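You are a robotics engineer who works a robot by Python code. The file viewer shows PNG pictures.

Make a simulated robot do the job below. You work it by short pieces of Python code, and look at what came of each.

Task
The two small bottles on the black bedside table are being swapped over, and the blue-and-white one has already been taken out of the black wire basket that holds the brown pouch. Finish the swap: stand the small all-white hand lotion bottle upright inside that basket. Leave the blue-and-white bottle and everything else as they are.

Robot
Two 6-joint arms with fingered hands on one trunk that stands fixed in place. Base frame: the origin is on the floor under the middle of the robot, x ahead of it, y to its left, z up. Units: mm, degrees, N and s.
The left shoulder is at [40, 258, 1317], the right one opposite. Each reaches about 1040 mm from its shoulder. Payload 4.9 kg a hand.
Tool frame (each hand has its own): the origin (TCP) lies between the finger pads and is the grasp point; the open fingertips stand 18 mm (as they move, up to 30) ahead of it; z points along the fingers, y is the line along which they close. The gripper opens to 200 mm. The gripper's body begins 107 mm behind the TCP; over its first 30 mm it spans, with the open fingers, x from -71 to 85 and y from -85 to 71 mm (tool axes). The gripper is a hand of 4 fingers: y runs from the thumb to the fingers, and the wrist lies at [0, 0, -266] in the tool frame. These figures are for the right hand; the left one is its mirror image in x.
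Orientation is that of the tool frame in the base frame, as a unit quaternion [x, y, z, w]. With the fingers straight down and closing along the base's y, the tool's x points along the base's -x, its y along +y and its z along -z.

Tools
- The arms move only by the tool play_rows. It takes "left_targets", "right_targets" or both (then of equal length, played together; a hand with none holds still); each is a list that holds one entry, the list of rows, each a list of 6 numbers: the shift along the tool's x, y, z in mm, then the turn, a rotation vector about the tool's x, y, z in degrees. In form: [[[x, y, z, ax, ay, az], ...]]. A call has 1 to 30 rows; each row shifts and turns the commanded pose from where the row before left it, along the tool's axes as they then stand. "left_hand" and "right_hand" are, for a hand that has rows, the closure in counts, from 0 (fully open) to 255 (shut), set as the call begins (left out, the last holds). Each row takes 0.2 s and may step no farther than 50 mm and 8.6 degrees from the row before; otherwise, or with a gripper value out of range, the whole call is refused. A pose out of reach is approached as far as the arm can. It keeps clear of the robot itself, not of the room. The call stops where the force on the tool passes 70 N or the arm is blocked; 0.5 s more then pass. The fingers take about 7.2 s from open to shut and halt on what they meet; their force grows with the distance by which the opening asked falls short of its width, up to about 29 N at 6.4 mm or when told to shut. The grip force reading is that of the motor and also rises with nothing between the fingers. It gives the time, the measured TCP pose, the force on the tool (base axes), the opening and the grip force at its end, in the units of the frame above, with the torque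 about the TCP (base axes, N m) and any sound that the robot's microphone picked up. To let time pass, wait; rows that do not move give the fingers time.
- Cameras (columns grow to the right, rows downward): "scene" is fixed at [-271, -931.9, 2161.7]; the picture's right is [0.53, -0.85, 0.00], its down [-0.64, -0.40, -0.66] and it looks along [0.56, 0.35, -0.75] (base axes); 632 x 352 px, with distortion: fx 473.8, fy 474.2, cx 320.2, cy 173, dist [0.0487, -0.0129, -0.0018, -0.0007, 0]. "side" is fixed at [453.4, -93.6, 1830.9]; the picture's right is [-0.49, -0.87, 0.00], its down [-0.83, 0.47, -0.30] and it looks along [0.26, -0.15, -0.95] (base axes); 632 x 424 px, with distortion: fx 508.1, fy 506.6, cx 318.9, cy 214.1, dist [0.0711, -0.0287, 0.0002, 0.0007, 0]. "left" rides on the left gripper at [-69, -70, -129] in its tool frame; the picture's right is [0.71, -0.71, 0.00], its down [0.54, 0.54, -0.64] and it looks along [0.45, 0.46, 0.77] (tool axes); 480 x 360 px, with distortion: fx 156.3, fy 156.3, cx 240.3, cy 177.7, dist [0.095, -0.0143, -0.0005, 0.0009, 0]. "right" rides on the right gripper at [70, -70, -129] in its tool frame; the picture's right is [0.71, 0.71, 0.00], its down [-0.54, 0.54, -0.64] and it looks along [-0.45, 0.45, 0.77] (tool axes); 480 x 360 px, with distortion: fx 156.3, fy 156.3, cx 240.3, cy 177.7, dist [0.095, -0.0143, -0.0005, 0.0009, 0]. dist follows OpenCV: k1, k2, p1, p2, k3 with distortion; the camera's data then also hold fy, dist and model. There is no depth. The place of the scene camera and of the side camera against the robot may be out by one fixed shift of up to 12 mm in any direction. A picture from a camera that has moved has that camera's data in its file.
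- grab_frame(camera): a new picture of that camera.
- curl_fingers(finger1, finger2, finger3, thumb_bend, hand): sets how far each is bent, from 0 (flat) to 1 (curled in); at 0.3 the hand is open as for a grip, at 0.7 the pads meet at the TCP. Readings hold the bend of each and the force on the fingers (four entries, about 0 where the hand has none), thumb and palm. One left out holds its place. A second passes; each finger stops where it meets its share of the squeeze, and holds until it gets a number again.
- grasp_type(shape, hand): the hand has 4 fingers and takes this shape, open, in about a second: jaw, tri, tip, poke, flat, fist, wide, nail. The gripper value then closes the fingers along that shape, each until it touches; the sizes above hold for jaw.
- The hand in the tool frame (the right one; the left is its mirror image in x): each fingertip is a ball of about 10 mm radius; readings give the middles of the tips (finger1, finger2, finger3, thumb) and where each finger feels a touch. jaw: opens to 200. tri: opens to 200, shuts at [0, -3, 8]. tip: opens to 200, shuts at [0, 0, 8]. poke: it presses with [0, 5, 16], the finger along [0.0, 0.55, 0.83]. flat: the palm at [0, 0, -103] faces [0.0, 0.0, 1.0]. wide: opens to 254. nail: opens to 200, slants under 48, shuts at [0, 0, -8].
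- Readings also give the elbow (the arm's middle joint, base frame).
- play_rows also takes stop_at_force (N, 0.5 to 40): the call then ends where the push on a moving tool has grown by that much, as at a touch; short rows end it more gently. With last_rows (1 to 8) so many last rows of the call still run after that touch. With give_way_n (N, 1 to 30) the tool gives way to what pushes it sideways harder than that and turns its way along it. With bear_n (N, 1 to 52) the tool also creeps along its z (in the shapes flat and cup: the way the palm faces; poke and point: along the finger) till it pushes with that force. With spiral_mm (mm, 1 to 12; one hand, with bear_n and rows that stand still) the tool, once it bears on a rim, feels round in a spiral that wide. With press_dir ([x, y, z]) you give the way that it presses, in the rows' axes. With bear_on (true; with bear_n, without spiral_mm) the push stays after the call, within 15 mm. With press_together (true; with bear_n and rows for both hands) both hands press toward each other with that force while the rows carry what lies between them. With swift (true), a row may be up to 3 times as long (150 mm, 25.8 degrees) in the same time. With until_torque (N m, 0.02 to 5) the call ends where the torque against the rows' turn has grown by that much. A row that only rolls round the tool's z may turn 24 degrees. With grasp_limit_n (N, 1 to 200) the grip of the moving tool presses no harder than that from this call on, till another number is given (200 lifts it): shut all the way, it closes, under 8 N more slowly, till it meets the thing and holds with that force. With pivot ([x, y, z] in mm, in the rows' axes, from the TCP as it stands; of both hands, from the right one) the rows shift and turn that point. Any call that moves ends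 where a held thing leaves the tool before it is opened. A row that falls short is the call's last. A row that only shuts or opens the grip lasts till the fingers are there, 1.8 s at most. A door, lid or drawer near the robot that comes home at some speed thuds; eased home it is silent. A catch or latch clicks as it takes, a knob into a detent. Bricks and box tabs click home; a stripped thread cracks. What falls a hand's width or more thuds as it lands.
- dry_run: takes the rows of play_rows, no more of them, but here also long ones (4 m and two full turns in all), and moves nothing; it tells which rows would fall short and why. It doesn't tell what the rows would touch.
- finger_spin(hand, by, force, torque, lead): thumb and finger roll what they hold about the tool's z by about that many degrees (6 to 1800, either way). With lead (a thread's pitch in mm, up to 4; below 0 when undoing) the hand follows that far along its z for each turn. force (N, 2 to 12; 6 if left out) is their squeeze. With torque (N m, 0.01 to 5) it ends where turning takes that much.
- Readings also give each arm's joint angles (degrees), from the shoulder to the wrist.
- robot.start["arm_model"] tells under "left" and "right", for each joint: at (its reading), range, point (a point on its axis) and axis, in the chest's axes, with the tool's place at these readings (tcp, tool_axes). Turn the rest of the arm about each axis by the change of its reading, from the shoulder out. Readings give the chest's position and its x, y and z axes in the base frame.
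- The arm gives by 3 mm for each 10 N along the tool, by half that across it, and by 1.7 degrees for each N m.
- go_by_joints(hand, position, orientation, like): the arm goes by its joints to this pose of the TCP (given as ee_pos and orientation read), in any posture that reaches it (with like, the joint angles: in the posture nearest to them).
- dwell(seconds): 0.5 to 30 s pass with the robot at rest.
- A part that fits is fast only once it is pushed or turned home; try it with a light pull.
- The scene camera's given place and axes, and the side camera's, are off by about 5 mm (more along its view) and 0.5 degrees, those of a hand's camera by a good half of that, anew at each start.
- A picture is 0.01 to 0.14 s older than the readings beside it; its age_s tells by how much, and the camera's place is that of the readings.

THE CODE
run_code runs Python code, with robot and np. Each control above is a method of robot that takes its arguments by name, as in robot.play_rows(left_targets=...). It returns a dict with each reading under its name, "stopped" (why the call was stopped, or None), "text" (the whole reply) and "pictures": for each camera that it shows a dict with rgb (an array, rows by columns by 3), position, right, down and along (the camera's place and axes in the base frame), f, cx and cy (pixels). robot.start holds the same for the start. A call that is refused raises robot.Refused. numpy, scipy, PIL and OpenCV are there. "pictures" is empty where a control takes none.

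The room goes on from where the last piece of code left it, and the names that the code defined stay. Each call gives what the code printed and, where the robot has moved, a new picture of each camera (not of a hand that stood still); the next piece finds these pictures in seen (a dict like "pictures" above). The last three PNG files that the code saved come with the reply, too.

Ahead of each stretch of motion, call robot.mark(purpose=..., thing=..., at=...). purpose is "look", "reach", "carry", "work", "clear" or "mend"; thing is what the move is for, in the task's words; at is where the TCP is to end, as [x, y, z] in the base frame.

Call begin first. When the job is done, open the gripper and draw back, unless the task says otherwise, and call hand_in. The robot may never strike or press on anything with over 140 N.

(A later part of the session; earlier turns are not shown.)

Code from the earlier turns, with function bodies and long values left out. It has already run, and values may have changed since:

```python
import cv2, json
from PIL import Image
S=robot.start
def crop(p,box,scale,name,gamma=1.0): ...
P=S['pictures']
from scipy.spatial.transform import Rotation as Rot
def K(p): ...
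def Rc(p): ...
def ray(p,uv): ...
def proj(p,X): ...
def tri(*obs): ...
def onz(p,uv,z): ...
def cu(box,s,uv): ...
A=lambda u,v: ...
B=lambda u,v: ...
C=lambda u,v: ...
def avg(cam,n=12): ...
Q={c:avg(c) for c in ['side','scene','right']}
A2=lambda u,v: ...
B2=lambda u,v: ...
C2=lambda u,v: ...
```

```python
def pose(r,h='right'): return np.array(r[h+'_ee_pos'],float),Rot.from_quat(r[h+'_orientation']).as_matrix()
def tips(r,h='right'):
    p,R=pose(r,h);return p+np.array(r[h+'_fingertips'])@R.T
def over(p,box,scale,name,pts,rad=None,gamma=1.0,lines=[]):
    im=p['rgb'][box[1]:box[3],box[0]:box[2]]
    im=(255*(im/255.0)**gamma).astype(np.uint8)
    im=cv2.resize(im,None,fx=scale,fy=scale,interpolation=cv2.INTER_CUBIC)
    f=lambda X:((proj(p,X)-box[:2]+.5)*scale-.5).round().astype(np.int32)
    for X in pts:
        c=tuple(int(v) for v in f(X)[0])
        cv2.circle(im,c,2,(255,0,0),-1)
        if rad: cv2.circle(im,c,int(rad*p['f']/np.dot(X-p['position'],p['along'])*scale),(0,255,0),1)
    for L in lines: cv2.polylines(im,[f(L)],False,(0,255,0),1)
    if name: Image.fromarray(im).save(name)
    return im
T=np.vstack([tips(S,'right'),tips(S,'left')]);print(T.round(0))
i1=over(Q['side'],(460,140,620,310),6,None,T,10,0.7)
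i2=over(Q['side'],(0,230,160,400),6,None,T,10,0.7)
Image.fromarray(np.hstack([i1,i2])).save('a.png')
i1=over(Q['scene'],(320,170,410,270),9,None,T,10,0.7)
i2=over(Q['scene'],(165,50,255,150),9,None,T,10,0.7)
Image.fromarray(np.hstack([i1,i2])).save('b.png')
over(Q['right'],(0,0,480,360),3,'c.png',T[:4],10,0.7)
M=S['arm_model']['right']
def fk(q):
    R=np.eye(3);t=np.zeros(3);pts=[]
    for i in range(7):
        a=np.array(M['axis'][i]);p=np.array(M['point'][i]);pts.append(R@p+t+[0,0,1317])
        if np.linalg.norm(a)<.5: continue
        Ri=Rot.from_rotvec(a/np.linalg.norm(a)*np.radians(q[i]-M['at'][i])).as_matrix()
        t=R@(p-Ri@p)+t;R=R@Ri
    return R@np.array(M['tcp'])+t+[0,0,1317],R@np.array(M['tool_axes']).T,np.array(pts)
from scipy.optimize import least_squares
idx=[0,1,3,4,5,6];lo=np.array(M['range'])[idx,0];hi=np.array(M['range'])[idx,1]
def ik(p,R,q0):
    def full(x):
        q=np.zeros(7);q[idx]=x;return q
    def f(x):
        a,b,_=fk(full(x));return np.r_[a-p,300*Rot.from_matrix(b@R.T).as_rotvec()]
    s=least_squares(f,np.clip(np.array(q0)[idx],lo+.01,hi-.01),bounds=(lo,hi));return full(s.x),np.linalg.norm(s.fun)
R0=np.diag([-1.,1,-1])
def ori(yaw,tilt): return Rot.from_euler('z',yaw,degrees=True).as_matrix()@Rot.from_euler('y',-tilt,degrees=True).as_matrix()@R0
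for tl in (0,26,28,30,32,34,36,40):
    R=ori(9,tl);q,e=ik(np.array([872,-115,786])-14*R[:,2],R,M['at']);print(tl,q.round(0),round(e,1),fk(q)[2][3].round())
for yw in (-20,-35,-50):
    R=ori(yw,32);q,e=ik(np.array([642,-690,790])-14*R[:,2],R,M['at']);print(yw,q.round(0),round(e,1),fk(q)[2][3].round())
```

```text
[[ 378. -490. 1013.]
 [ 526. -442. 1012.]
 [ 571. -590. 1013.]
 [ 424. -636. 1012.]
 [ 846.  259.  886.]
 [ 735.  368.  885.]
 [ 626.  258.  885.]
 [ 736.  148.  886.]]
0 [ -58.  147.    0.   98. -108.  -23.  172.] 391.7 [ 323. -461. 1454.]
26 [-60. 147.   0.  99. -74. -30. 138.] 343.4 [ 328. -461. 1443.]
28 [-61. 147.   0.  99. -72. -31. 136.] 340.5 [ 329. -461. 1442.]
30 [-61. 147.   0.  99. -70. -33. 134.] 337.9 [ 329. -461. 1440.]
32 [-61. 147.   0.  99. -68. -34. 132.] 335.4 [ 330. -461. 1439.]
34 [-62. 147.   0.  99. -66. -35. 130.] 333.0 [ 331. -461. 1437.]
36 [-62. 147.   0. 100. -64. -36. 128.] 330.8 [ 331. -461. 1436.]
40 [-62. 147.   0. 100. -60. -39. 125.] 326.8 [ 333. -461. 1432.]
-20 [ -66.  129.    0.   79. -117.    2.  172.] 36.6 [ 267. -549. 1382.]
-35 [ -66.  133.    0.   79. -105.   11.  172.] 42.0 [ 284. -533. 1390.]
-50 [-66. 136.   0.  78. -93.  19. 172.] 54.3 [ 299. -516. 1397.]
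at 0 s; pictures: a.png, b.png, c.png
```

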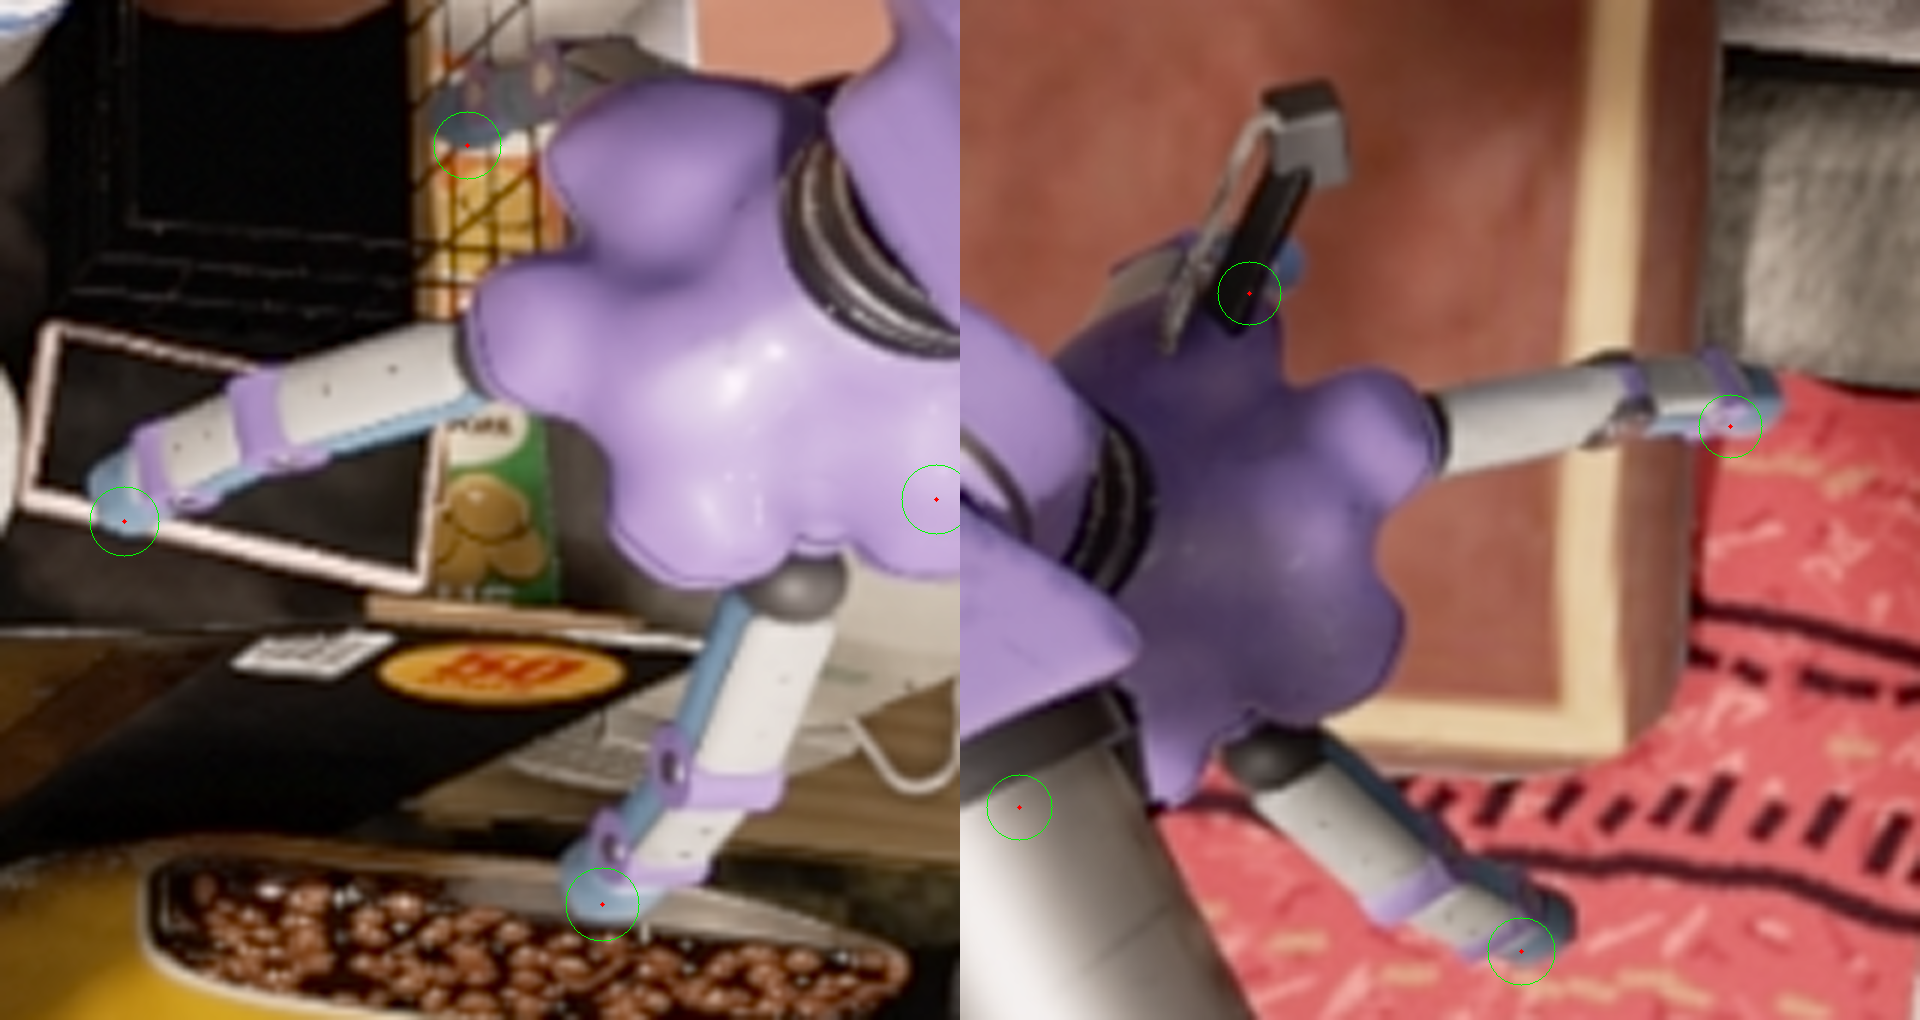

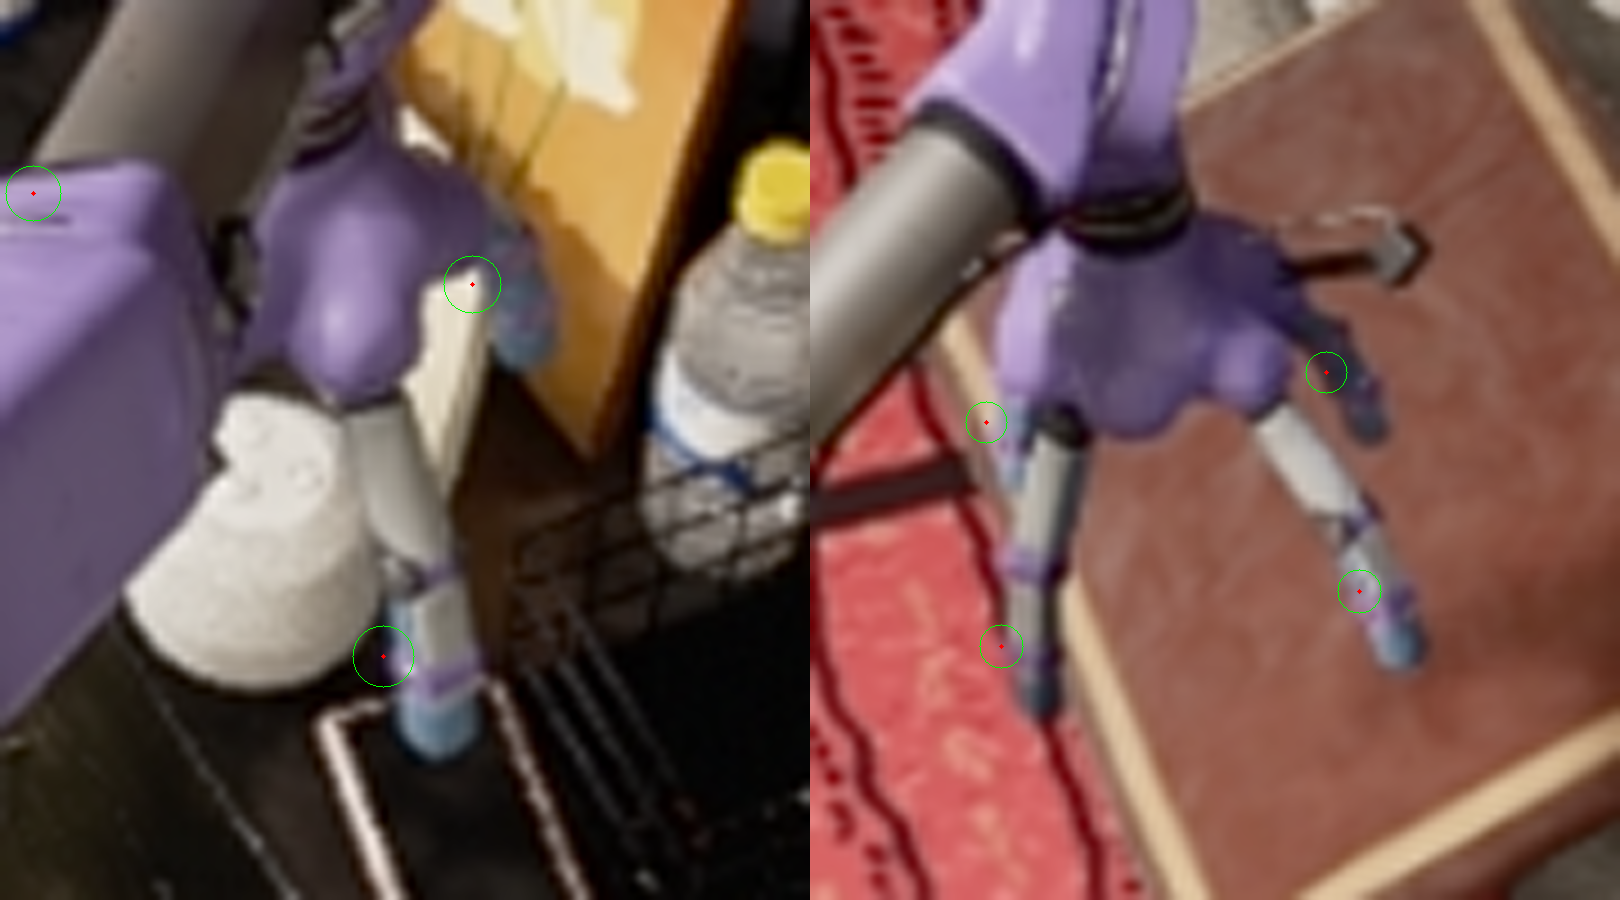

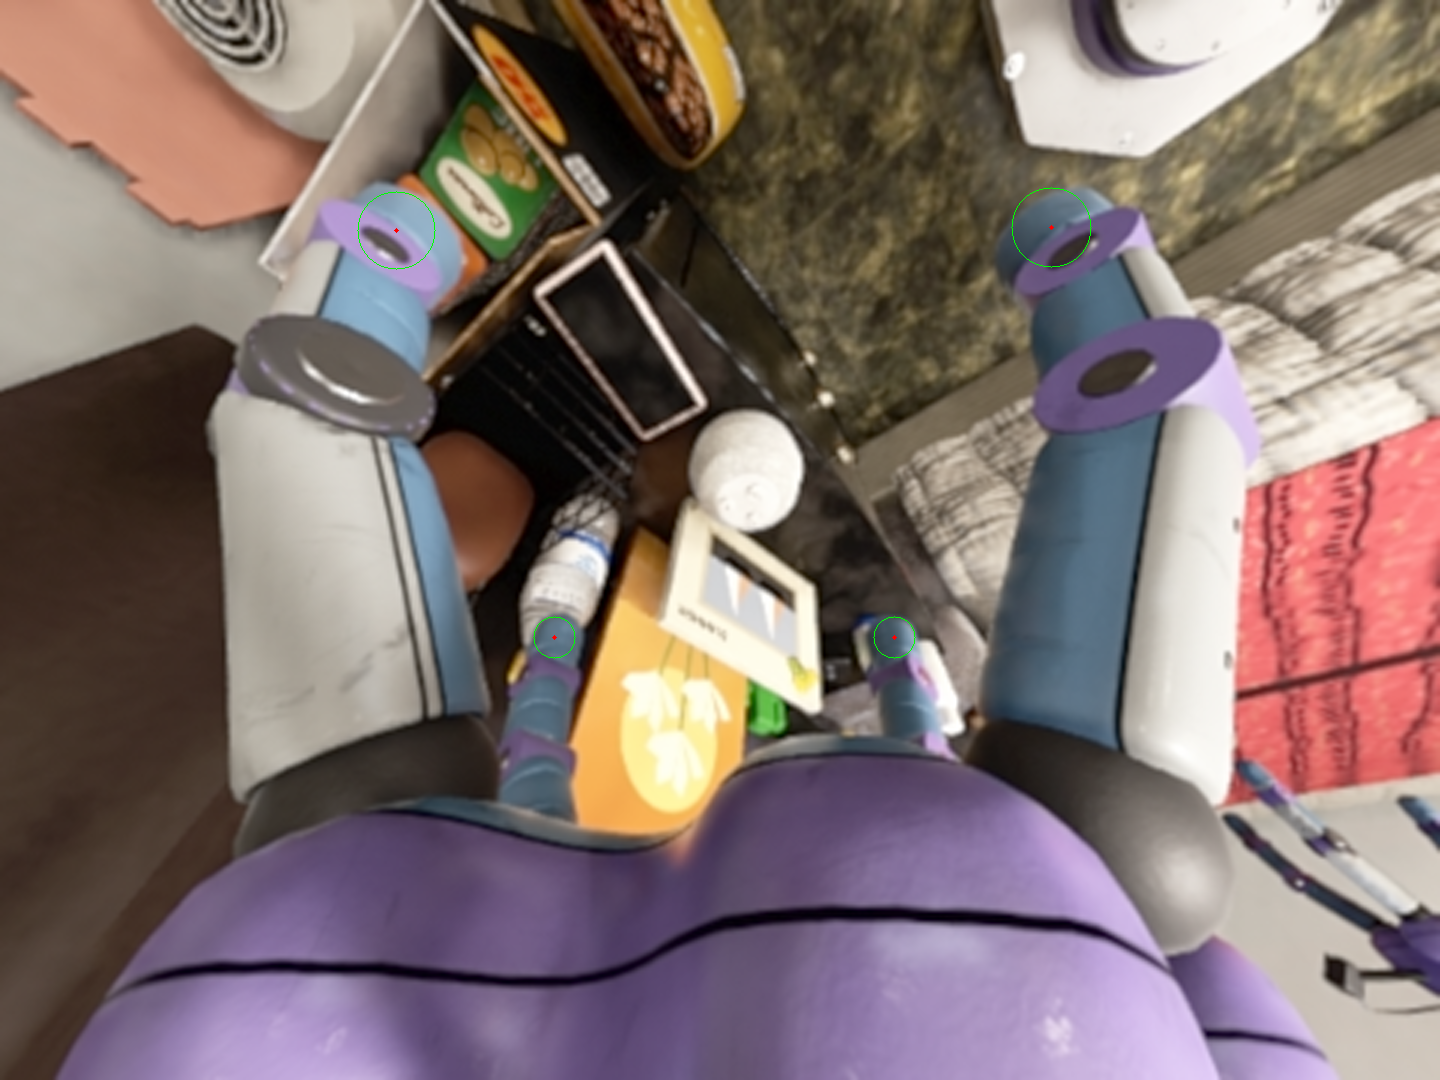

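```python
known=[('side',cu((460,140),6,(123,502)),T[1]),('side',cu((460,140),6,(468,119)),T[2]),('side',cu((460,140),6,(600,888)),T[0]),
('side',cu((0,230),6,(1750-960,402)),T[7]),('side',cu((0,230),6,(1543-960,925)),T[6]),('side',cu((0,230),6,(1273-960,265)),T[4]),
('scene',cu((320,170),9,(438,724)),T[3]),('scene',cu((320,170),9,(522,342)),T[2]),
('scene',cu((165,50),9,(1400-810,648)),T[7]),('scene',cu((165,50),9,(1365-810,425)),T[4]),('scene',cu((165,50),9,(1040-810,698)),T[6]),
('right',cu((0,0),3,(554,638)),T[2]),('right',cu((0,0),3,(893,638)),T[1])]
A3=lambda u,v:cu((220,160),12,(u,v)); B3=lambda u,v:cu((285,125),16,(u,v))
free={'white':[('side',A3(187,362)),('scene',B3(260,207))],
'blue':[('side',A3(743,200)),('scene',B3(543,405))],
'yellow':[('side',B(292,187)[1]),('scene',C(686,395)[1])],
'ph1':[('side',B(243,670)[1]),('scene',C(524,678)[1]),('right',C2(425,430)[1])],
'ph2':[('side',B(222,818)[1]),('scene',C(430,701)[1]),('right',C2(522,375)[1])],
'ph3':[('side',B(550,888)[1]),('scene',C(499,881)[1]),('right',C2(359,108)[1])],
'ph4':[('scene',C(594,853)[1]),('right',C2(245,190)[1])],
'knob':[('side',B(529,194)[1]),('scene',C(805,548)[1])],
'picR':[('side',B(232,38)[1]),('scene',C(675,262)[1])],
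'picL':[('side',(356,69)),('scene',C(508,85)[1])],
'frameR':[('side',B(124,424)[1]),('right',C2(450,738)[1])],
'frameL':[('side',A(695,398)[1]),('right',C2(716,890)[1])],
'NL':[('side',A2(255,775)[1]),('scene',B2(205,320)[1]),('right',C2(392,528)[1])],
'NR':[('side',A2(800,815)[1]),('scene',B2(385,620)[1])],
'pole':[('side',(438,12)),('scene',C(736,110)[1])]}
cams=['side','scene','right']
def adj(p,x):
    p=dict(p);R=Rot.from_rotvec(np.radians(x[3:6])).as_matrix()
    p['position']=np.array(p['position'])+x[:3]
    for k in('right','down','along'):p[k]=R@p[k]
    return p
names=list(free)
X0=np.array([tri(*[(Q[c],uv) for c,uv in free[n]])[0] for n in names])
def res(x):
    sh=x[18:21];cs={c:adj(Q[c],x[6*i:6*i+6]+(np.r_[sh,0,0,0] if i<2 else 0)) for i,c in enumerate(cams)}
    r=[x[:3]/5,x[3:6]/.4,x[6:9]/5,x[9:12]/.4,x[12:15]/2.5,x[15:18]/.25,sh/6]
    for c,uv,X in known:r.append((proj(cs[c],X)[0]-uv)/.7)
    for n,X in zip(names,x[21:].reshape(-1,3)):
        for c,uv in free[n]:r.append((proj(cs[c],X)[0]-uv)/(.5 if n!='pole' else 3))
    res.cs=cs
    return np.concatenate(r)
s=least_squares(res,np.r_[np.zeros(21),X0.ravel()],loss='soft_l1');rr=res(s.x);CS=res.cs
print(s.x[:21].round(2),np.abs(rr).max(),rr.std())
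W=dict(zip(names,s.x[21:].reshape(-1,3).round(1)))
for n in W:print(n,W[n])
rng=np.random.default_rng(0)
def allik(p,R,n=25):
    out=[]
    for i in range(n):
        q0=np.zeros(7);q0[idx]=rng.uniform(lo,hi);q,e=ik(p,R,q0)
        if e<.5 and not any(np.abs(q-o).max()<2 for o in out):out.append(q)
    return out
for tl in (30,33,36):
    R=ori(9,tl);print('pick',tl,[q.round() for q in allik(W['white']-[0,0,10]-14*R[:,2],R)])
for yw in (-20,-35,-50):
    R=ori(yw,33);print('place',yw,[q.round() for q in allik(np.array([635,-680,800])-14*R[:,2],R)])
```

```text
[-2.76 -5.53  0.83  0.6   0.23  0.07  3.3  11.19  1.35  0.49 -0.15  0.07
 -1.63  0.21  0.78 -0.18 -0.09 -0.23  0.49  1.26  3.56] 2.83752710609474 0.7073544645362395
white [ 849.3 -113.1  838.8]
blue [ 828.4 -211.   839. ]
yellow [ 748.2 -613.7  937.9]
ph1 [ 623.  -576.6  726.2]
ph2 [ 570.1 -529.4  727.4]
ph3 [ 472.2 -635.5  726.1]
ph4 [ 521.9 -682.   730.3]
knob [ 714.3 -724.6  885.7]
picR [ 780.6 -580.  1022.2]
picL [ 876.  -406.3 1022.2]
frameR [ 710.1 -526.8  881.2]
frameL [ 805.9 -334.4  882.8]
NL [ 626. -580.  823.]
NR [ 547.6 -697.   818.7]
pole [ 876.8 -568.9 1073.2]
pick 30 [array([ 43., -11.,   0.,  51., 152.,  76.,  66.]), array([ 43., -11.,   0.,  51.,  15., -76., -71.])]
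pick 33 [array([ 40., -11.,   0.,  54.,  14., -73., -72.]), array([ 40., -11.,   0.,  54., 153.,  73.,  67.])]
pick 36 [array([ 38., -11.,   0.,  57., 154.,  70.,  67.]), array([ 38., -11.,   0.,  57.,  13., -70., -74.])]
place -20 [array([   8.,   47.,    0.,   76., -157.,   65.,   84.]), array([  8.,  47.,   0.,  76.,  58., -65., -61.])]
place -35 [array([ 10.,  43.,   0.,  78.,  46., -72., -39.])]
place -50 [array([ 14.,  38.,   0.,  76.,  37., -82., -21.])]
at 0 s; pictures: none, as the robot has not moved
```

```python
def row(p0,Ra,p1,Rb): return list(Ra.T@(p1-p0))+list(np.degrees(Rot.from_matrix(Ra.T@Rb).as_rotvec()))
p0,Rs=pose(S)
G=W['white']-[0,0,10]
for tl in (8,12,14,16,18,20,24):
    R=ori(9,tl);q,e=ik(G-14*R[:,2],R,[43,-11,0,51,15,-76,-71]);print(tl,q.round(),round(e,1))
R=ori(9,22);pre=G-110*R[:,2]
d=robot.dry_run(right_targets=[[row(p0,Rs,pre,R)]]);print(d['text'])
q0=np.array(M['at'])
def Rz(a): return Rot.from_euler('z',a,degrees=True).as_matrix()
for roll in (0,45,90,180,-45):
  for q in allik(pre,R@Rz(roll)):
    print('roll',roll,q.round())
    if roll in(0,):
      for t in np.linspace(0,1,11):
        a,b,pts=fk(q0+t*(q-q0));u=(pre-p0)/np.linalg.norm(pre-p0);dv=(a-p0)-u*np.dot(a-p0,u)
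        print('  ',round(t,1),a.round(),b[:,2].round(2),'dev',round(np.linalg.norm(dv)),'wr',pts[5].round(),'el',pts[3].round())
o,dd=ray(CS['scene'],(430,55))
for z in (1200,1300,1400):print('lamp',onz(CS['scene'],(430,55),z))
```

```text
8 [ 69. -10.   0.  10.  19. -80. -66.] 29.2
12 [ 69. -10.   0.  10.  18. -77. -67.] 15.7
14 [ 68. -10.   0.  10.  17. -75. -68.] 9.0
16 [ 68. -10.   0.  10.  16. -73. -69.] 2.4
18 [ 61. -10.   0.  23.  17. -78. -67.] 0.0
20 [ 56. -10.   0.  31.  17. -80. -67.] 0.0
24 [ 50. -11.   0.  41.  16. -80. -68.] 0.0
right hand would fall short: row 1 (row 1: joint 2 at its end (1 is at the shoulder); short by 399.0 mm and 31.0 degrees; another posture of the arm reaches the last pose)
right fingertips at the last pose, as now bent (base frame): [[712.0, -135.0, 882.0], [795.0, -12.0, 923.0], [911.0, -104.0, 964.0], [829.0, -228.0, 923.0]]
roll 0 [  46.  -12.    0.   62.   25. -104.  -60.]
   0.0 [ 474. -539. 1021.] [-0.  0. -1.] dev 1 wr [ 474. -540. 1287.] el [ 106. -612. 1422.]
   0.1 [ 568. -506. 1042.] [ 0.37  0.29 -0.88] dev 63 wr [ 469. -583. 1277.] el [  80. -629. 1354.]
   0.2 [ 656. -503. 1100.] [ 0.71  0.42 -0.57] dev 156 wr [ 468. -615. 1252.] el [  70. -630. 1279.]
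   0.3 [ 720. -539. 1165.] [ 0.92  0.34 -0.19] dev 255 wr [ 476. -629. 1216.] el [  77. -614. 1206.]
   0.4 [ 758. -602. 1199.] [0.99 0.08 0.09] dev 327 wr [ 495. -623. 1174.] el [  99. -583. 1139.]
   0.5 [ 779. -660. 1179.] [ 0.95 -0.25  0.17] dev 357 wr [ 526. -594. 1134.] el [ 134. -537. 1085.]
   0.6 [ 798. -674. 1110.] [ 0.87 -0.5   0.02] dev 352 wr [ 568. -542. 1104.] el [ 177. -479. 1047.]
   0.7 [ 820. -619. 1018.] [ 0.77 -0.57 -0.27] dev 321 wr [ 615. -467. 1089.] el [ 224. -411. 1029.]
   0.8 [ 840. -491.  942.] [ 0.68 -0.45 -0.58] dev 258 wr [ 660. -371. 1096.] el [ 268. -336. 1030.]
   0.9 [ 841. -313.  910.] [ 0.55 -0.2  -0.81] dev 151 wr [ 695. -259. 1125.] el [ 303. -258. 1050.]
   1.0 [ 809. -120.  931.] [ 0.37  0.06 -0.93] dev 0 wr [ 710. -135. 1177.] el [ 324. -180. 1086.]
roll 0 [ 46. -12.   0.  62. 140. 104.  55.]
   0.0 [ 474. -539. 1021.] [-0.  0. -1.] dev 1 wr [ 474. -540. 1287.] el [ 106. -612. 1422.]
   0.1 [ 485. -437. 1055.] [ 0.06  0.55 -0.83] dev 73 wr [ 469. -583. 1277.] el [  80. -629. 1354.]
   0.2 [ 514. -371. 1156.] [ 0.17  0.92 -0.36] dev 176 wr [ 468. -615. 1252.] el [  70. -630. 1279.]
   0.3 [ 534. -380. 1287.] [0.22 0.94 0.27] dev 294 wr [ 476. -629. 1216.] el [  77. -614. 1206.]
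   0.4 [ 537. -467. 1386.] [0.16 0.58 0.8 ] dev 375 wr [ 495. -623. 1174.] el [  99. -583. 1140.]
   0.5 [ 536. -596. 1400.] [ 0.04 -0.01  1.  ] dev 382 wr [ 526. -594. 1134.] el [ 134. -537. 1085.]
   0.6 [ 555. -702. 1315.] [-0.05 -0.61  0.79] dev 322 wr [ 568. -542. 1104.] el [ 177. -479. 1047.]
   0.7 [ 612. -722. 1163.] [-0.01 -0.96  0.28] dev 257 wr [ 614. -467. 1089.] el [ 224. -411. 1029.]
   0.8 [ 699. -619. 1008.] [ 0.15 -0.93 -0.33] dev 225 wr [ 660. -371. 1096.] el [ 268. -337. 1030.]
   0.9 [ 780. -401.  918.] [ 0.32 -0.54 -0.78] dev 162 wr [ 695. -259. 1125.] el [ 303. -258. 1050.]
   1.0 [ 809. -120.  931.] [ 0.37  0.06 -0.93] dev 0 wr [ 710. -135. 1177.] el [ 324. -180. 1086.]
roll 45 [ 46. -12.   0.  62. 140. 104. 100.]
roll 45 [  46.  -12.    0.   62.   25. -104.  -15.]
roll 90 [  46.  -12.    0.   62.   25. -104.   30.]
roll 90 [ 46. -12.   0.  62. 140. 104. 145.]
roll 180 [  46.  -12.    0.   62.   25. -104.  120.]
roll 180 [  46.  -12.    0.   62.  140.  104. -125.]
roll -45 [  46.  -12.    0.   62.   25. -104. -105.]
roll -45 [ 46. -12.   0.  62. 140. 104.  10.]
lamp [1124.2 -486.5 1200. ]
lamp [ 980.3 -531.3 1300. ]
lamp [ 836.3 -576.1 1400. ]
at 0 s; pictures: scene, side
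```

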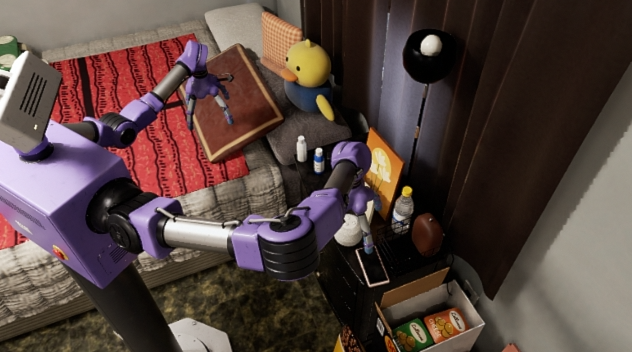

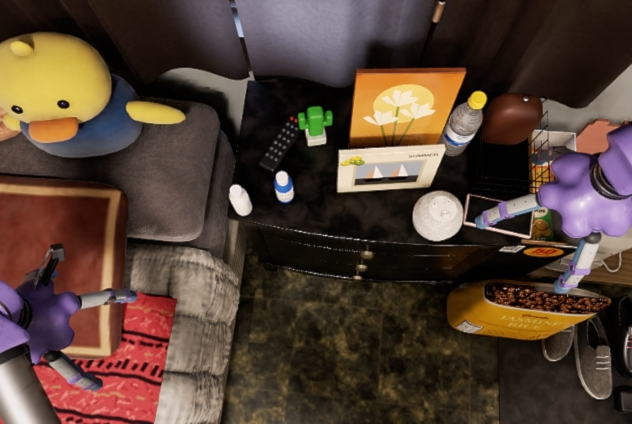

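```python
from scipy.optimize import minimize
import time
AX=np.array(M['axis']);PT=np.array(M['point']);AT=np.array(M['at'])
def fkb(Qs):
    n=len(Qs);R=np.tile(np.eye(3),(n,1,1));t=np.zeros((n,3));pts=[]
    for i in range(7):
        pts.append(R@PT[i]+t+[0,0,1317])
        if i==2: continue
        Ri=Rot.from_rotvec(np.outer(np.radians(Qs[:,i]-AT[i]),AX[i]/np.linalg.norm(AX[i]))).as_matrix()
        t=np.einsum('nij,nj->ni',R,PT[i]-Ri@PT[i])+t;R=R@Ri
    return R@np.array(M['tcp'])+t+[0,0,1317],R@np.array(M['tool_axes']).T,np.stack(pts,1)
HP=np.array([[156,0,-10],[-156,0,-10],[0,120,15],[0,-120,15],[0,0,30],[85,-85,-135]])
Rg=ori(9,23);pre=G-100*Rg[:,2];qpre,_=ik(pre,Rg,[46,-12,0,62,25,-104,-60])
ts=np.linspace(0,1,25)
def seg(qa,qb):
    a,b,pts=fkb(qa+np.outer(ts,qb-qa));L=np.linalg.norm(a[-1]-a[0]);u=(a[-1]-a[0])/L
    s=np.clip((a-a[0])@u,0,L);dev=np.linalg.norm(a-a[0]-np.outer(s,u),axis=1).max()
    sink=min(a[0,2],a[-1,2])-a[:,2].min()
    H=(a[:,None]+np.einsum('nij,kj->nki',b,HP)).reshape(-1,3);d=.82*H[:,0]-.57*H[:,1]
    viol=max(np.minimum(d-680,880-H[:,2]).max(),np.minimum(d-860,-250-H[:,1]).max(),(d-950).max(),(H[:,1]-70).max(),(230-H[:,0]).max())
    ln=np.linalg.norm(np.diff(a,axis=0),axis=1).sum()
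    rt=np.degrees(Rot.from_matrix(b[1:]@b[:-1].transpose(0,2,1)).magnitude()).sum()
    return ln,rt,dev,sink,viol,a,b
def full(x):
    q=np.zeros(7);q[idx]=x;return q
def cost1(x):
    q=full(x);ln,rt,dev,sink,viol,a,b=seg(q0,q)
    return ln+np.linalg.norm(pre-a[-1])+1.5*(rt+np.degrees(Rot.from_matrix(b[-1]@Rg.T).magnitude()))+20*(max(0,dev-180)+max(0,sink-35)+max(0,viol))
def cost2(x):
    q=full(x);c=0
    for qa,qb in((q0,q),(q,qpre)):
        ln,rt,dev,sink,viol,a,b=seg(qa,qb);c+=ln+1.5*rt+20*(max(0,dev-180)+max(0,sink-35)+max(0,viol))
    return c
from scipy.optimize import differential_evolution as DE
t0=time.time()
r1=DE(cost1,[(-60,80),(-18,72),(30,135),(-150,150),(-130,-22),(-165,165)],seed=1,maxiter=90,popsize=12,polish=False)
r2=DE(cost2,[(-60,80),(-18,140),(30,135),(-158,158),(-130,130),(-165,165)],seed=1,maxiter=70,popsize=12,polish=False)
print(time.time()-t0)
for r in (r1,r2):
    q=full(r.x);print(q.round(),r.fun)
    for qa,qb in((q0,q),(q,qpre)):
        o=seg(qa,qb);print(np.round(o[:5]));print(np.c_[o[5][::4].round(),o[6][::4,:,2].round(2)].tolist())
```

```text
5.897509336471558
[-36.  72.   0. 117. -70. -22.  57.] 863.4916264131455
[251. 101.  43.  34.  -1.]
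[[474.0, -539.0, 1021.0, -0.0, 0.0, -1.0], [504.0, -493.0, 973.0, 0.17, 0.16, -0.97], [530.0, -446.0, 945.0, 0.35, 0.31, -0.88], [553.0, -409.0, 935.0, 0.53, 0.41, -0.74], [571.0, -388.0, 940.0, 0.7, 0.44, -0.56], [579.0, -388.0, 954.0, 0.85, 0.38, -0.37], [576.0, -409.0, 969.0, 0.95, 0.23, -0.19]]
[958. 160. 273.  80. 139.]
[[576.0, -409.0, 969.0, 0.95, 0.23, -0.19], [629.0, -554.0, 1019.0, 0.98, -0.21, 0.03], [640.0, -654.0, 1001.0, 0.81, -0.58, 0.01], [659.0, -663.0, 928.0, 0.62, -0.75, -0.24], [712.0, -559.0, 856.0, 0.5, -0.64, -0.58], [779.0, -363.0, 846.0, 0.46, -0.32, -0.83], [811.0, -119.0, 921.0, 0.39, 0.06, -0.92]]
[  4. -18.   0. 102. -29. -26. -34.] 1029.8247646252935
[499. 161.  66.  24.  -0.]
[[474.0, -539.0, 1021.0, -0.0, 0.0, -1.0], [533.0, -442.0, 983.0, 0.31, 0.44, -0.84], [602.0, -367.0, 1004.0, 0.61, 0.65, -0.45], [663.0, -334.0, 1043.0, 0.84, 0.55, -0.04], [706.0, -326.0, 1058.0, 0.95, 0.23, 0.19], [733.0, -296.0, 1037.0, 0.99, -0.08, 0.14], [749.0, -205.0, 1007.0, 0.98, -0.18, -0.12]]
[173.  78.  30.  13.  -0.]
[[749.0, -205.0, 1007.0, 0.98, -0.18, -0.12], [781.0, -189.0, 971.0, 0.95, -0.15, -0.29], [805.0, -171.0, 941.0, 0.88, -0.1, -0.46], [818.0, -152.0, 920.0, 0.79, -0.05, -0.61], [823.0, -136.0, 909.0, 0.67, -0.0, -0.74], [820.0, -124.0, 910.0, 0.53, 0.04, -0.84], [811.0, -119.0, 921.0, 0.39, 0.06, -0.92]]
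at 0 s; pictures: none, as the robot has not moved
```

```python
def cost1(x):
    q=full(x);ln,rt,dev,sink,viol,a,b=seg(q0,q)
    return ln+np.linalg.norm(pre-a[-1])+2.5*(rt+np.degrees(Rot.from_matrix(b[-1]@Rg.T).magnitude()))+20*(max(0,dev-120)+max(0,sink-25)+max(0,viol+5))
from scipy.spatial.transform import Slerp
for q6 in(-30,-45):
    r1=DE(cost1,[(-60,80),(0,50),(30,135),(-150,150),(-130,q6),(-165,165)],seed=2,maxiter=200,popsize=15,polish=False,tol=1e-4)
    q=full(r1.x);o=seg(q0,q);print(q.round(),r1.fun,np.round(o[:5]))
    for a,b in zip(o[5][::4],o[6][::4]):print('  ',a.round(),b[:,2].round(2),b[:,1].round(2))
    pm,Rm,_=fk(q);sl=Slerp([0,1],Rot.from_matrix([Rm,Rg]));qq=q
    for t in np.linspace(0,1,6):
        qq,e=ik(pm+t*(pre-pm),sl(t).as_matrix(),qq);print('     ',qq.round(),round(e,1))
```

```text
[-34.  50.   0. 128. -18. -30.   5.] 1201.4601193559924 [383. 129.  78.   0.  -5.]
   [ 474. -539. 1021.] [-0.  0. -1.] [0.46 0.89 0.  ]
   [ 491. -435.  971.] [ 0.16  0.34 -0.92] [0.12 0.92 0.36]
   [ 513. -347.  964.] [ 0.35  0.59 -0.72] [-0.18  0.8   0.57]
   [ 538. -298.  982.] [ 0.57  0.67 -0.47] [-0.37  0.72  0.58]
   [ 559. -293.  999.] [ 0.78  0.57 -0.27] [-0.39  0.77  0.5 ]
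   [ 564. -320.  993.] [ 0.92  0.33 -0.2 ] [-0.23  0.88  0.41]
   [ 542. -356.  958.] [ 0.96  0.07 -0.28] [0.01 0.96 0.28]
      [-34.  50.   0. 128. -18. -30.   5.] 0.0
      [-16.  27.   0. 125.  27. -50. -49.] 0.0
      [ -1.   9.   0. 118.  34. -75. -61.] 0.0
      [ 14.  -3.   0. 106.  31. -91. -64.] 0.0
      [  28.   -9.    0.   88.   27. -100.  -63.] 0.0
      [  45.  -12.    0.   62.   24. -101.  -62.] 0.0
[-26.  50.   0. 135.  21. -45. -22.] 1262.2700750858833 [469. 141. 105.   0.  -9.]
   [ 474. -539. 1021.] [-0.  0. -1.] [0.46 0.89 0.  ]
   [ 499. -405.  991.] [ 0.19  0.43 -0.88] [0.05 0.89 0.45]
   [ 532. -307. 1019.] [ 0.42  0.69 -0.59] [-0.29  0.72  0.63]
   [ 567. -270. 1062.] [ 0.66  0.7  -0.29] [-0.45  0.67  0.59]
   [ 590. -284. 1077.] [ 0.85  0.5  -0.14] [-0.38  0.78  0.51]
   [ 585. -309. 1045.] [ 0.94  0.27 -0.21] [-0.16  0.9   0.41]
   [ 545. -307.  984.] [ 0.89  0.15 -0.44] [-0.03  0.96  0.27]
      [-26.  50.   0. 135.  21. -45. -22.] 0.0
      [ -8.  20.   0. 128.  40. -73. -52.] 0.0
      [  5.   3.   0. 118.  38. -90. -59.] 0.0
      [  17.   -6.    0.  104.   33. -100.  -62.] 0.0
      [  30.  -10.    0.   86.   28. -103.  -62.] 0.0
      [  45.  -12.    0.   62.   24. -101.  -62.] 0.0
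at 0 s; pictures: none, as the robot has not moved
```

```python
qm=np.array([-26,42,0,128,-3,-37,-10.]);o=seg(q0,qm);print(np.round(o[:5]))
pm,Rm,_=fk(qm);print(pm.round(),Rm.round(2))
def show(r):
    print({k.replace('right_',''):v for k,v in r.items() if k.startswith('right') or k in('stopped','time','sound')})
assert o[2]<130 and o[3]<30 and o[4]<10
robot.mark(purpose='reach',thing='all-white hand lotion bottle',at=[float(v) for v in pm.round()])
r=robot.grasp_type(shape='tip',hand='right');show(r)
r=robot.go_by_joints(hand='right',position=pm.round(1).tolist(),orientation=Rot.from_matrix(Rm).as_quat().tolist(),like=qm.tolist());print(r['text'])
```

```text
[432. 140.  96.   0.  -9.]
[ 574. -363.  977.] [[-0.27  0.1   0.96]
 [ 0.31  0.95 -0.01]
 [-0.91  0.3  -0.29]]
{'stopped': None, 'time': 0.9, 'ee_pos': [474.7, -539.6, 1021.0], 'orientation': [0.238, 0.971, 0.0, 0.0], 'ft_force': [0.9, 0.0, 0.0], 'wrist_torque': [0.0, 0.04, -0.03], 'finger_gap': 199.6, 'grasp_force': 0.1, 'shape': 'tip', 'bend': [0.0, 0.3, 0.0, 0.3], 'finger forces': [0.0, 0.0, 0.1, 0.0, 0.0, 0.0], 'fingertips': [[144.1, -0.1, -12.0], [0.0, 110.2, 8.7], [-144.8, -1.2, -11.9], [0.2, -109.0, 8.6]], 'joint angles': [-16.7, 108.7, 0.0, 105.7, -99.8, 81.6, 110.2], 'elbow': [103.9, -610.9, 1420.8]}
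time: 5.2
left_ee_pos: [735.9, 258.8, 893.4]
left_orientation: [-0.001, 1.0, -0.001, 0.001]
left_ft_force: [-0.3, 0.5, 0.1]
left_wrist_torque: [0.02, 0.05, 0.0]
left_finger_gap: 199.9
left_grasp_force: 0.0
left_shape: jaw
left_bend: [0.3, 0.3, 0.3, 0.3]
left_finger forces: [0.0, 0.0, 0.0, 0.0, 0.0, 0.0]
left_fingertips: [[-110.1, -0.1, 6.8], [0.4, 109.2, 7.9], [110.0, 0.0, 8.4], [-0.1, -110.2, 7.2]]
left_joint angles: [48.7, 0.0, 0.0, 55.3, 132.5, 130.9, -137.5]
left_elbow: [342.9, 258.1, 1097.8]
right_ee_pos: [573.7, -362.1, 976.3]
right_orientation: [0.128, 0.791, 0.093, 0.591]
right_ft_force: [0.3, -0.3, 0.8]
right_wrist_torque: [0.01, 0.0, -0.02]
right_finger_gap: 199.5
right_grasp_force: 0.1
right_shape: tip
right_bend: [0.0, 0.3, 0.0, 0.3]
right_finger forces: [0.1, 0.1, 0.0, 0.0, 0.0, 0.0]
right_fingertips: [[146.0, 0.2, -12.8], [0.0, 110.2, 8.7], [-146.2, -0.1, -12.9], [0.2, -109.0, 8.6]]
right_joint angles: [-26.1, 42.3, 0.0, 128.0, -3.3, -36.8, -9.4]
right_elbow: [-50.7, -506.7, 1054.7]
chest position: [-0.3, -0.0, 1316.9]
chest axes: [[1.0, 0.0, 0.0], [0.0, 1.0, -0.0001], [0.0, 0.0001, 1.0]]
at 5 s; pictures: scene, right, side
```

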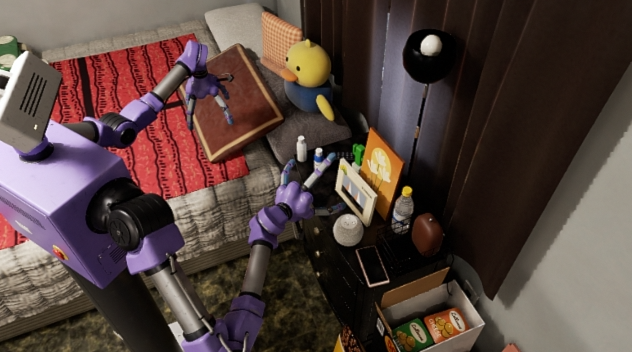

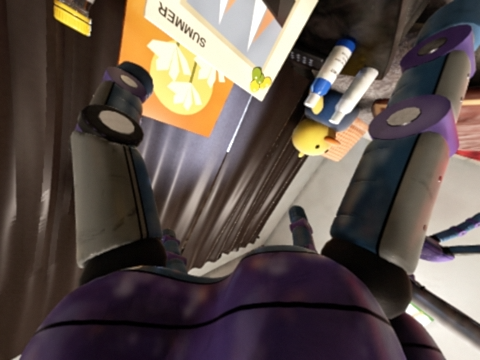

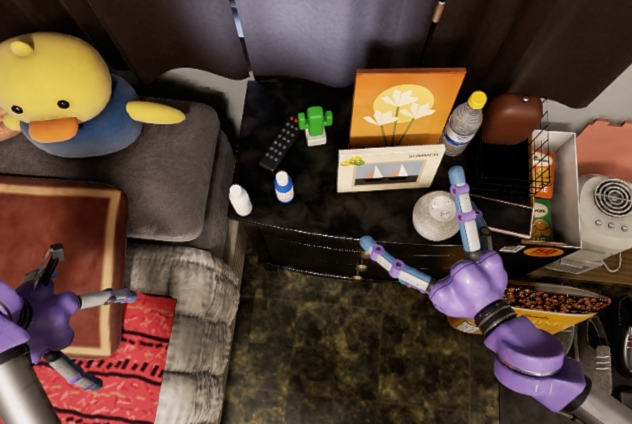

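```python
r1_=r
Q1={c:avg(c,6) for c in cams}
xs=s.x.copy()
def cal(p,c):
    i=cams.index(c)
    if i<2: return adj(p,xs[6*i:6*i+6]+np.r_[xs[18:21],0,0,0])
    Rr=Rc(p).T@Rc(Q['right']);return adj(p,np.r_[Rr@xs[12:15],Rr@xs[15:18]])
T1=tips(r)
pts=[W[n] for n in('white','blue','yellow','picR','picL','frameR','frameL')]
over(cal(Q1['right'],'right'),(40,0,400,160),5,'a.png',pts,None,0.9)
over(cal(Q1['side'],'side'),(340,150,520,290),7,'b.png',T1,10,0.8)
over(cal(Q1['scene'],'scene'),(270,130,370,240),9,'c.png',T1,10,0.7);
```

```text
at 5 s; pictures: a.png, b.png, c.png
```

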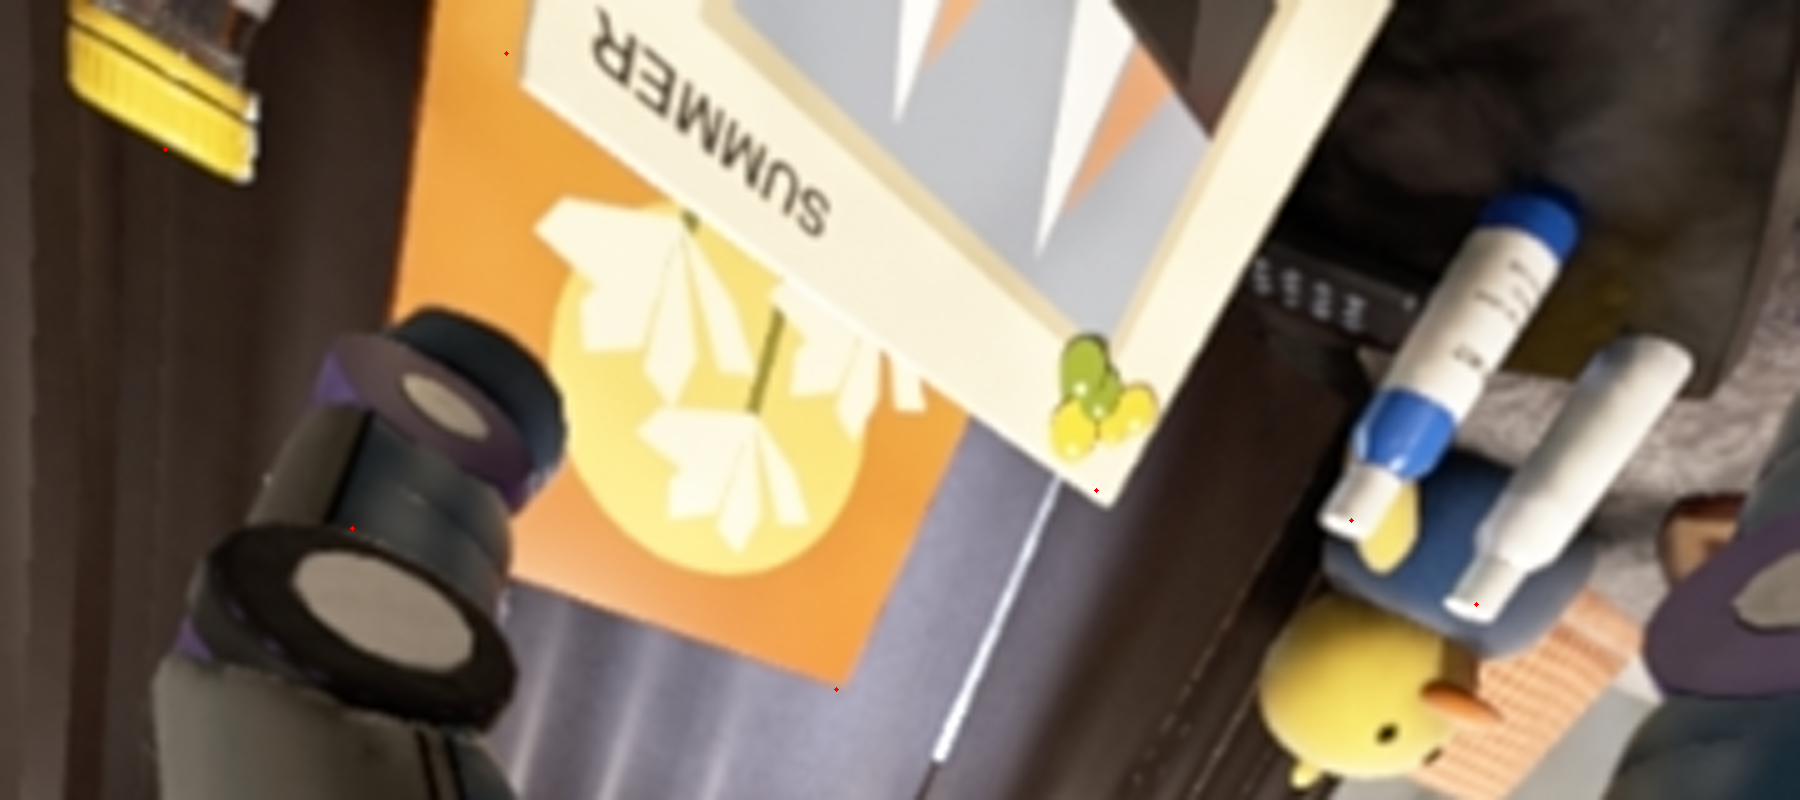

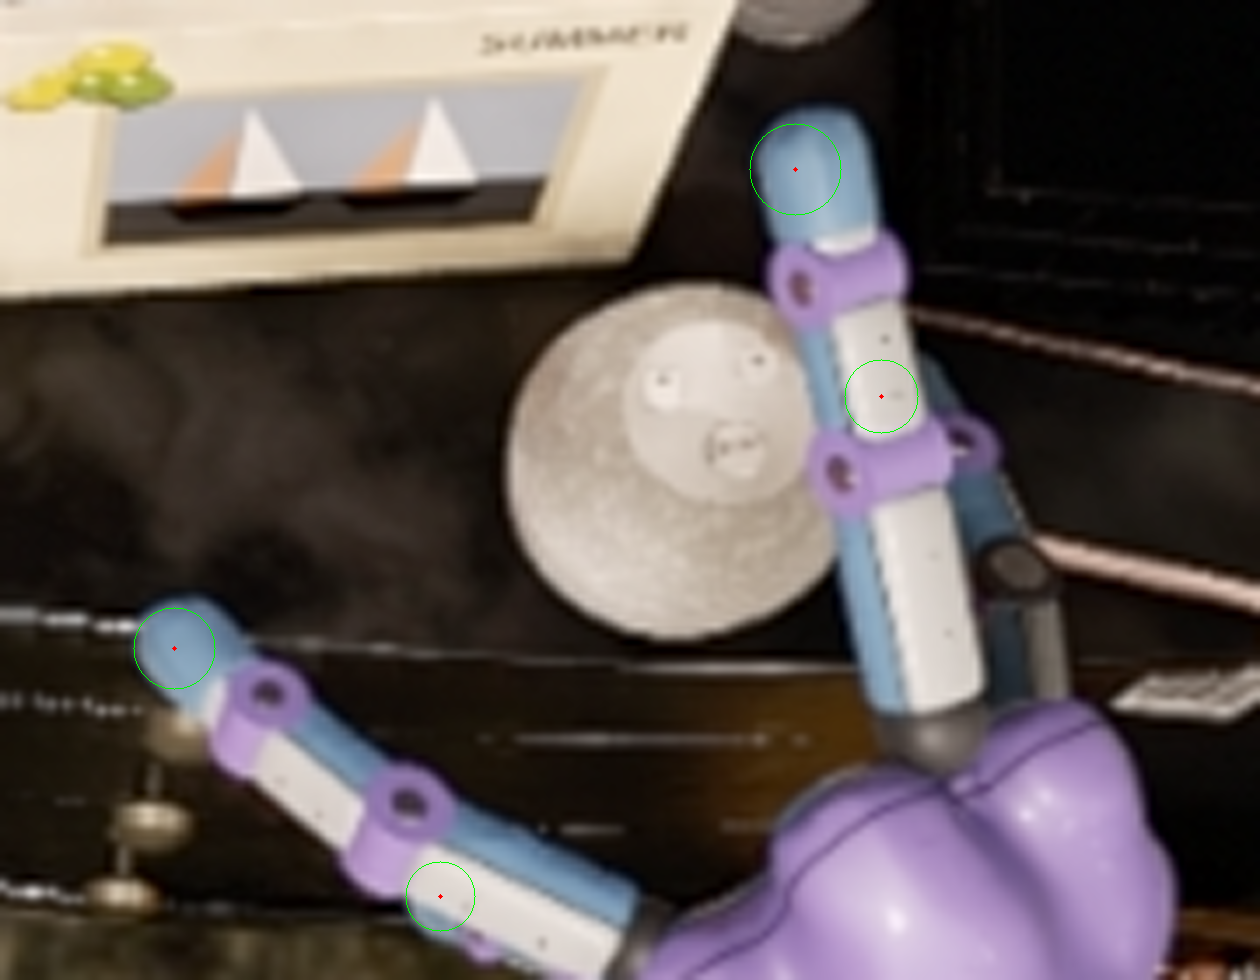

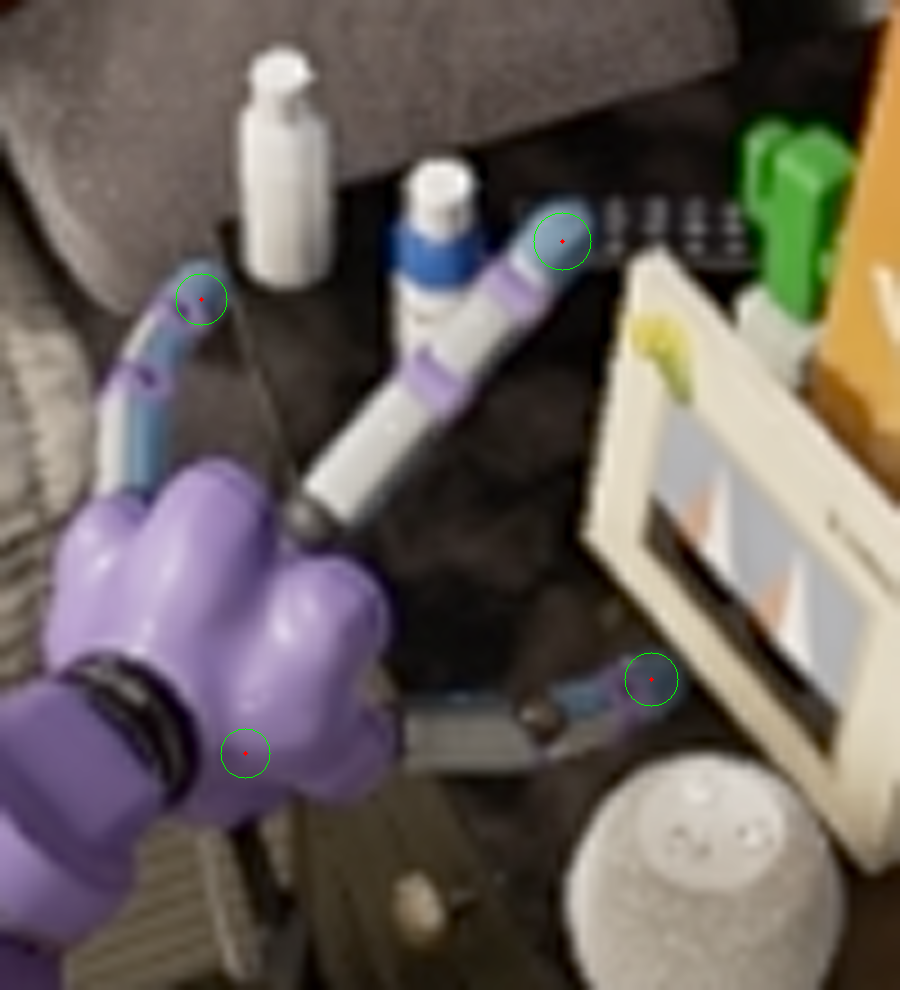

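```python
last=r1_
def rows_from(poses,start=None):
    p,R=start if start is not None else pose(last);out=[]
    for p1,R1 in poses:
        out.append([float(v) for v in row(p,R,p1,R1)]);p,R=p1,R1
    return out
def ease(n):
    t=np.arange(1,n+1)/n;return .25*t+.75*(3*t**2-2*t**3)
def line(p1,R1,n,start=None):
    p,R=start if start is not None else pose(last);sl=Slerp([0,1],Rot.from_matrix([R,R1]))
    return [(p+t*(p1-p),sl(min(t,1)).as_matrix()) for t in ease(n)]
wt,e=tri((CS['side'],A3(187,362)),(CS['scene'],B3(260,207)),(cal(Q1['right'],'right'),cu((40,0),5,(1467,608))));print(wt,e)
Rg=ori(9,24);G=wt-[0,0,10]
pre=G-14*Rg[:,2]+np.array([-12,-2,52])
rows=rows_from(line(pre,Rg,24))
d=robot.dry_run(right_targets=[rows]);print(d['text'])
if 'fall short' not in d['text']:
    robot.mark(purpose='reach',thing='all-white hand lotion bottle',at=pre.round().tolist())
    last=robot.play_rows(right_targets=[rows],right_hand=172);show(last);print(pre)
```

```text
[ 848.8 -114.5  841.3] [1.6, 0.9, 2.0]
every row is in reach
right fingertips at the last pose, as now bent (base frame): [[695.0, -141.0, 849.0], [818.0, -11.0, 889.0], [959.0, -100.0, 967.0], [852.0, -228.0, 889.0]]
{'stopped': None, 'time': 10.4, 'ee_pos': [832.1, -119.2, 896.5], 'orientation': [-0.074, 0.975, 0.016, 0.207], 'ft_force': [0.1, 0.9, -0.8], 'wrist_torque': [-0.01, 0.01, -0.01], 'finger_gap': 64.8, 'grasp_force': 0.0, 'shape': 'tip', 'bend': [0.0, 0.57, 0.0, 0.57], 'finger forces': [0.0, 0.0, 0.0, 0.0, 0.0, 0.1], 'fingertips': [[146.0, 0.2, -12.8], [0.6, 41.7, 7.6], [-146.2, -0.1, -12.9], [-0.2, -42.4, 7.8]], 'joint angles': [47.5, -11.0, 0.0, 53.4, 20.9, -92.3, -64.4], 'elbow': [332.4, -188.5, 1092.0], "right joints allow a turn about the tool's z of": [230.0, -100.0]}
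[ 831.17579344 -117.39078681  896.08963641]
at 10 s; pictures: scene, right, side
```

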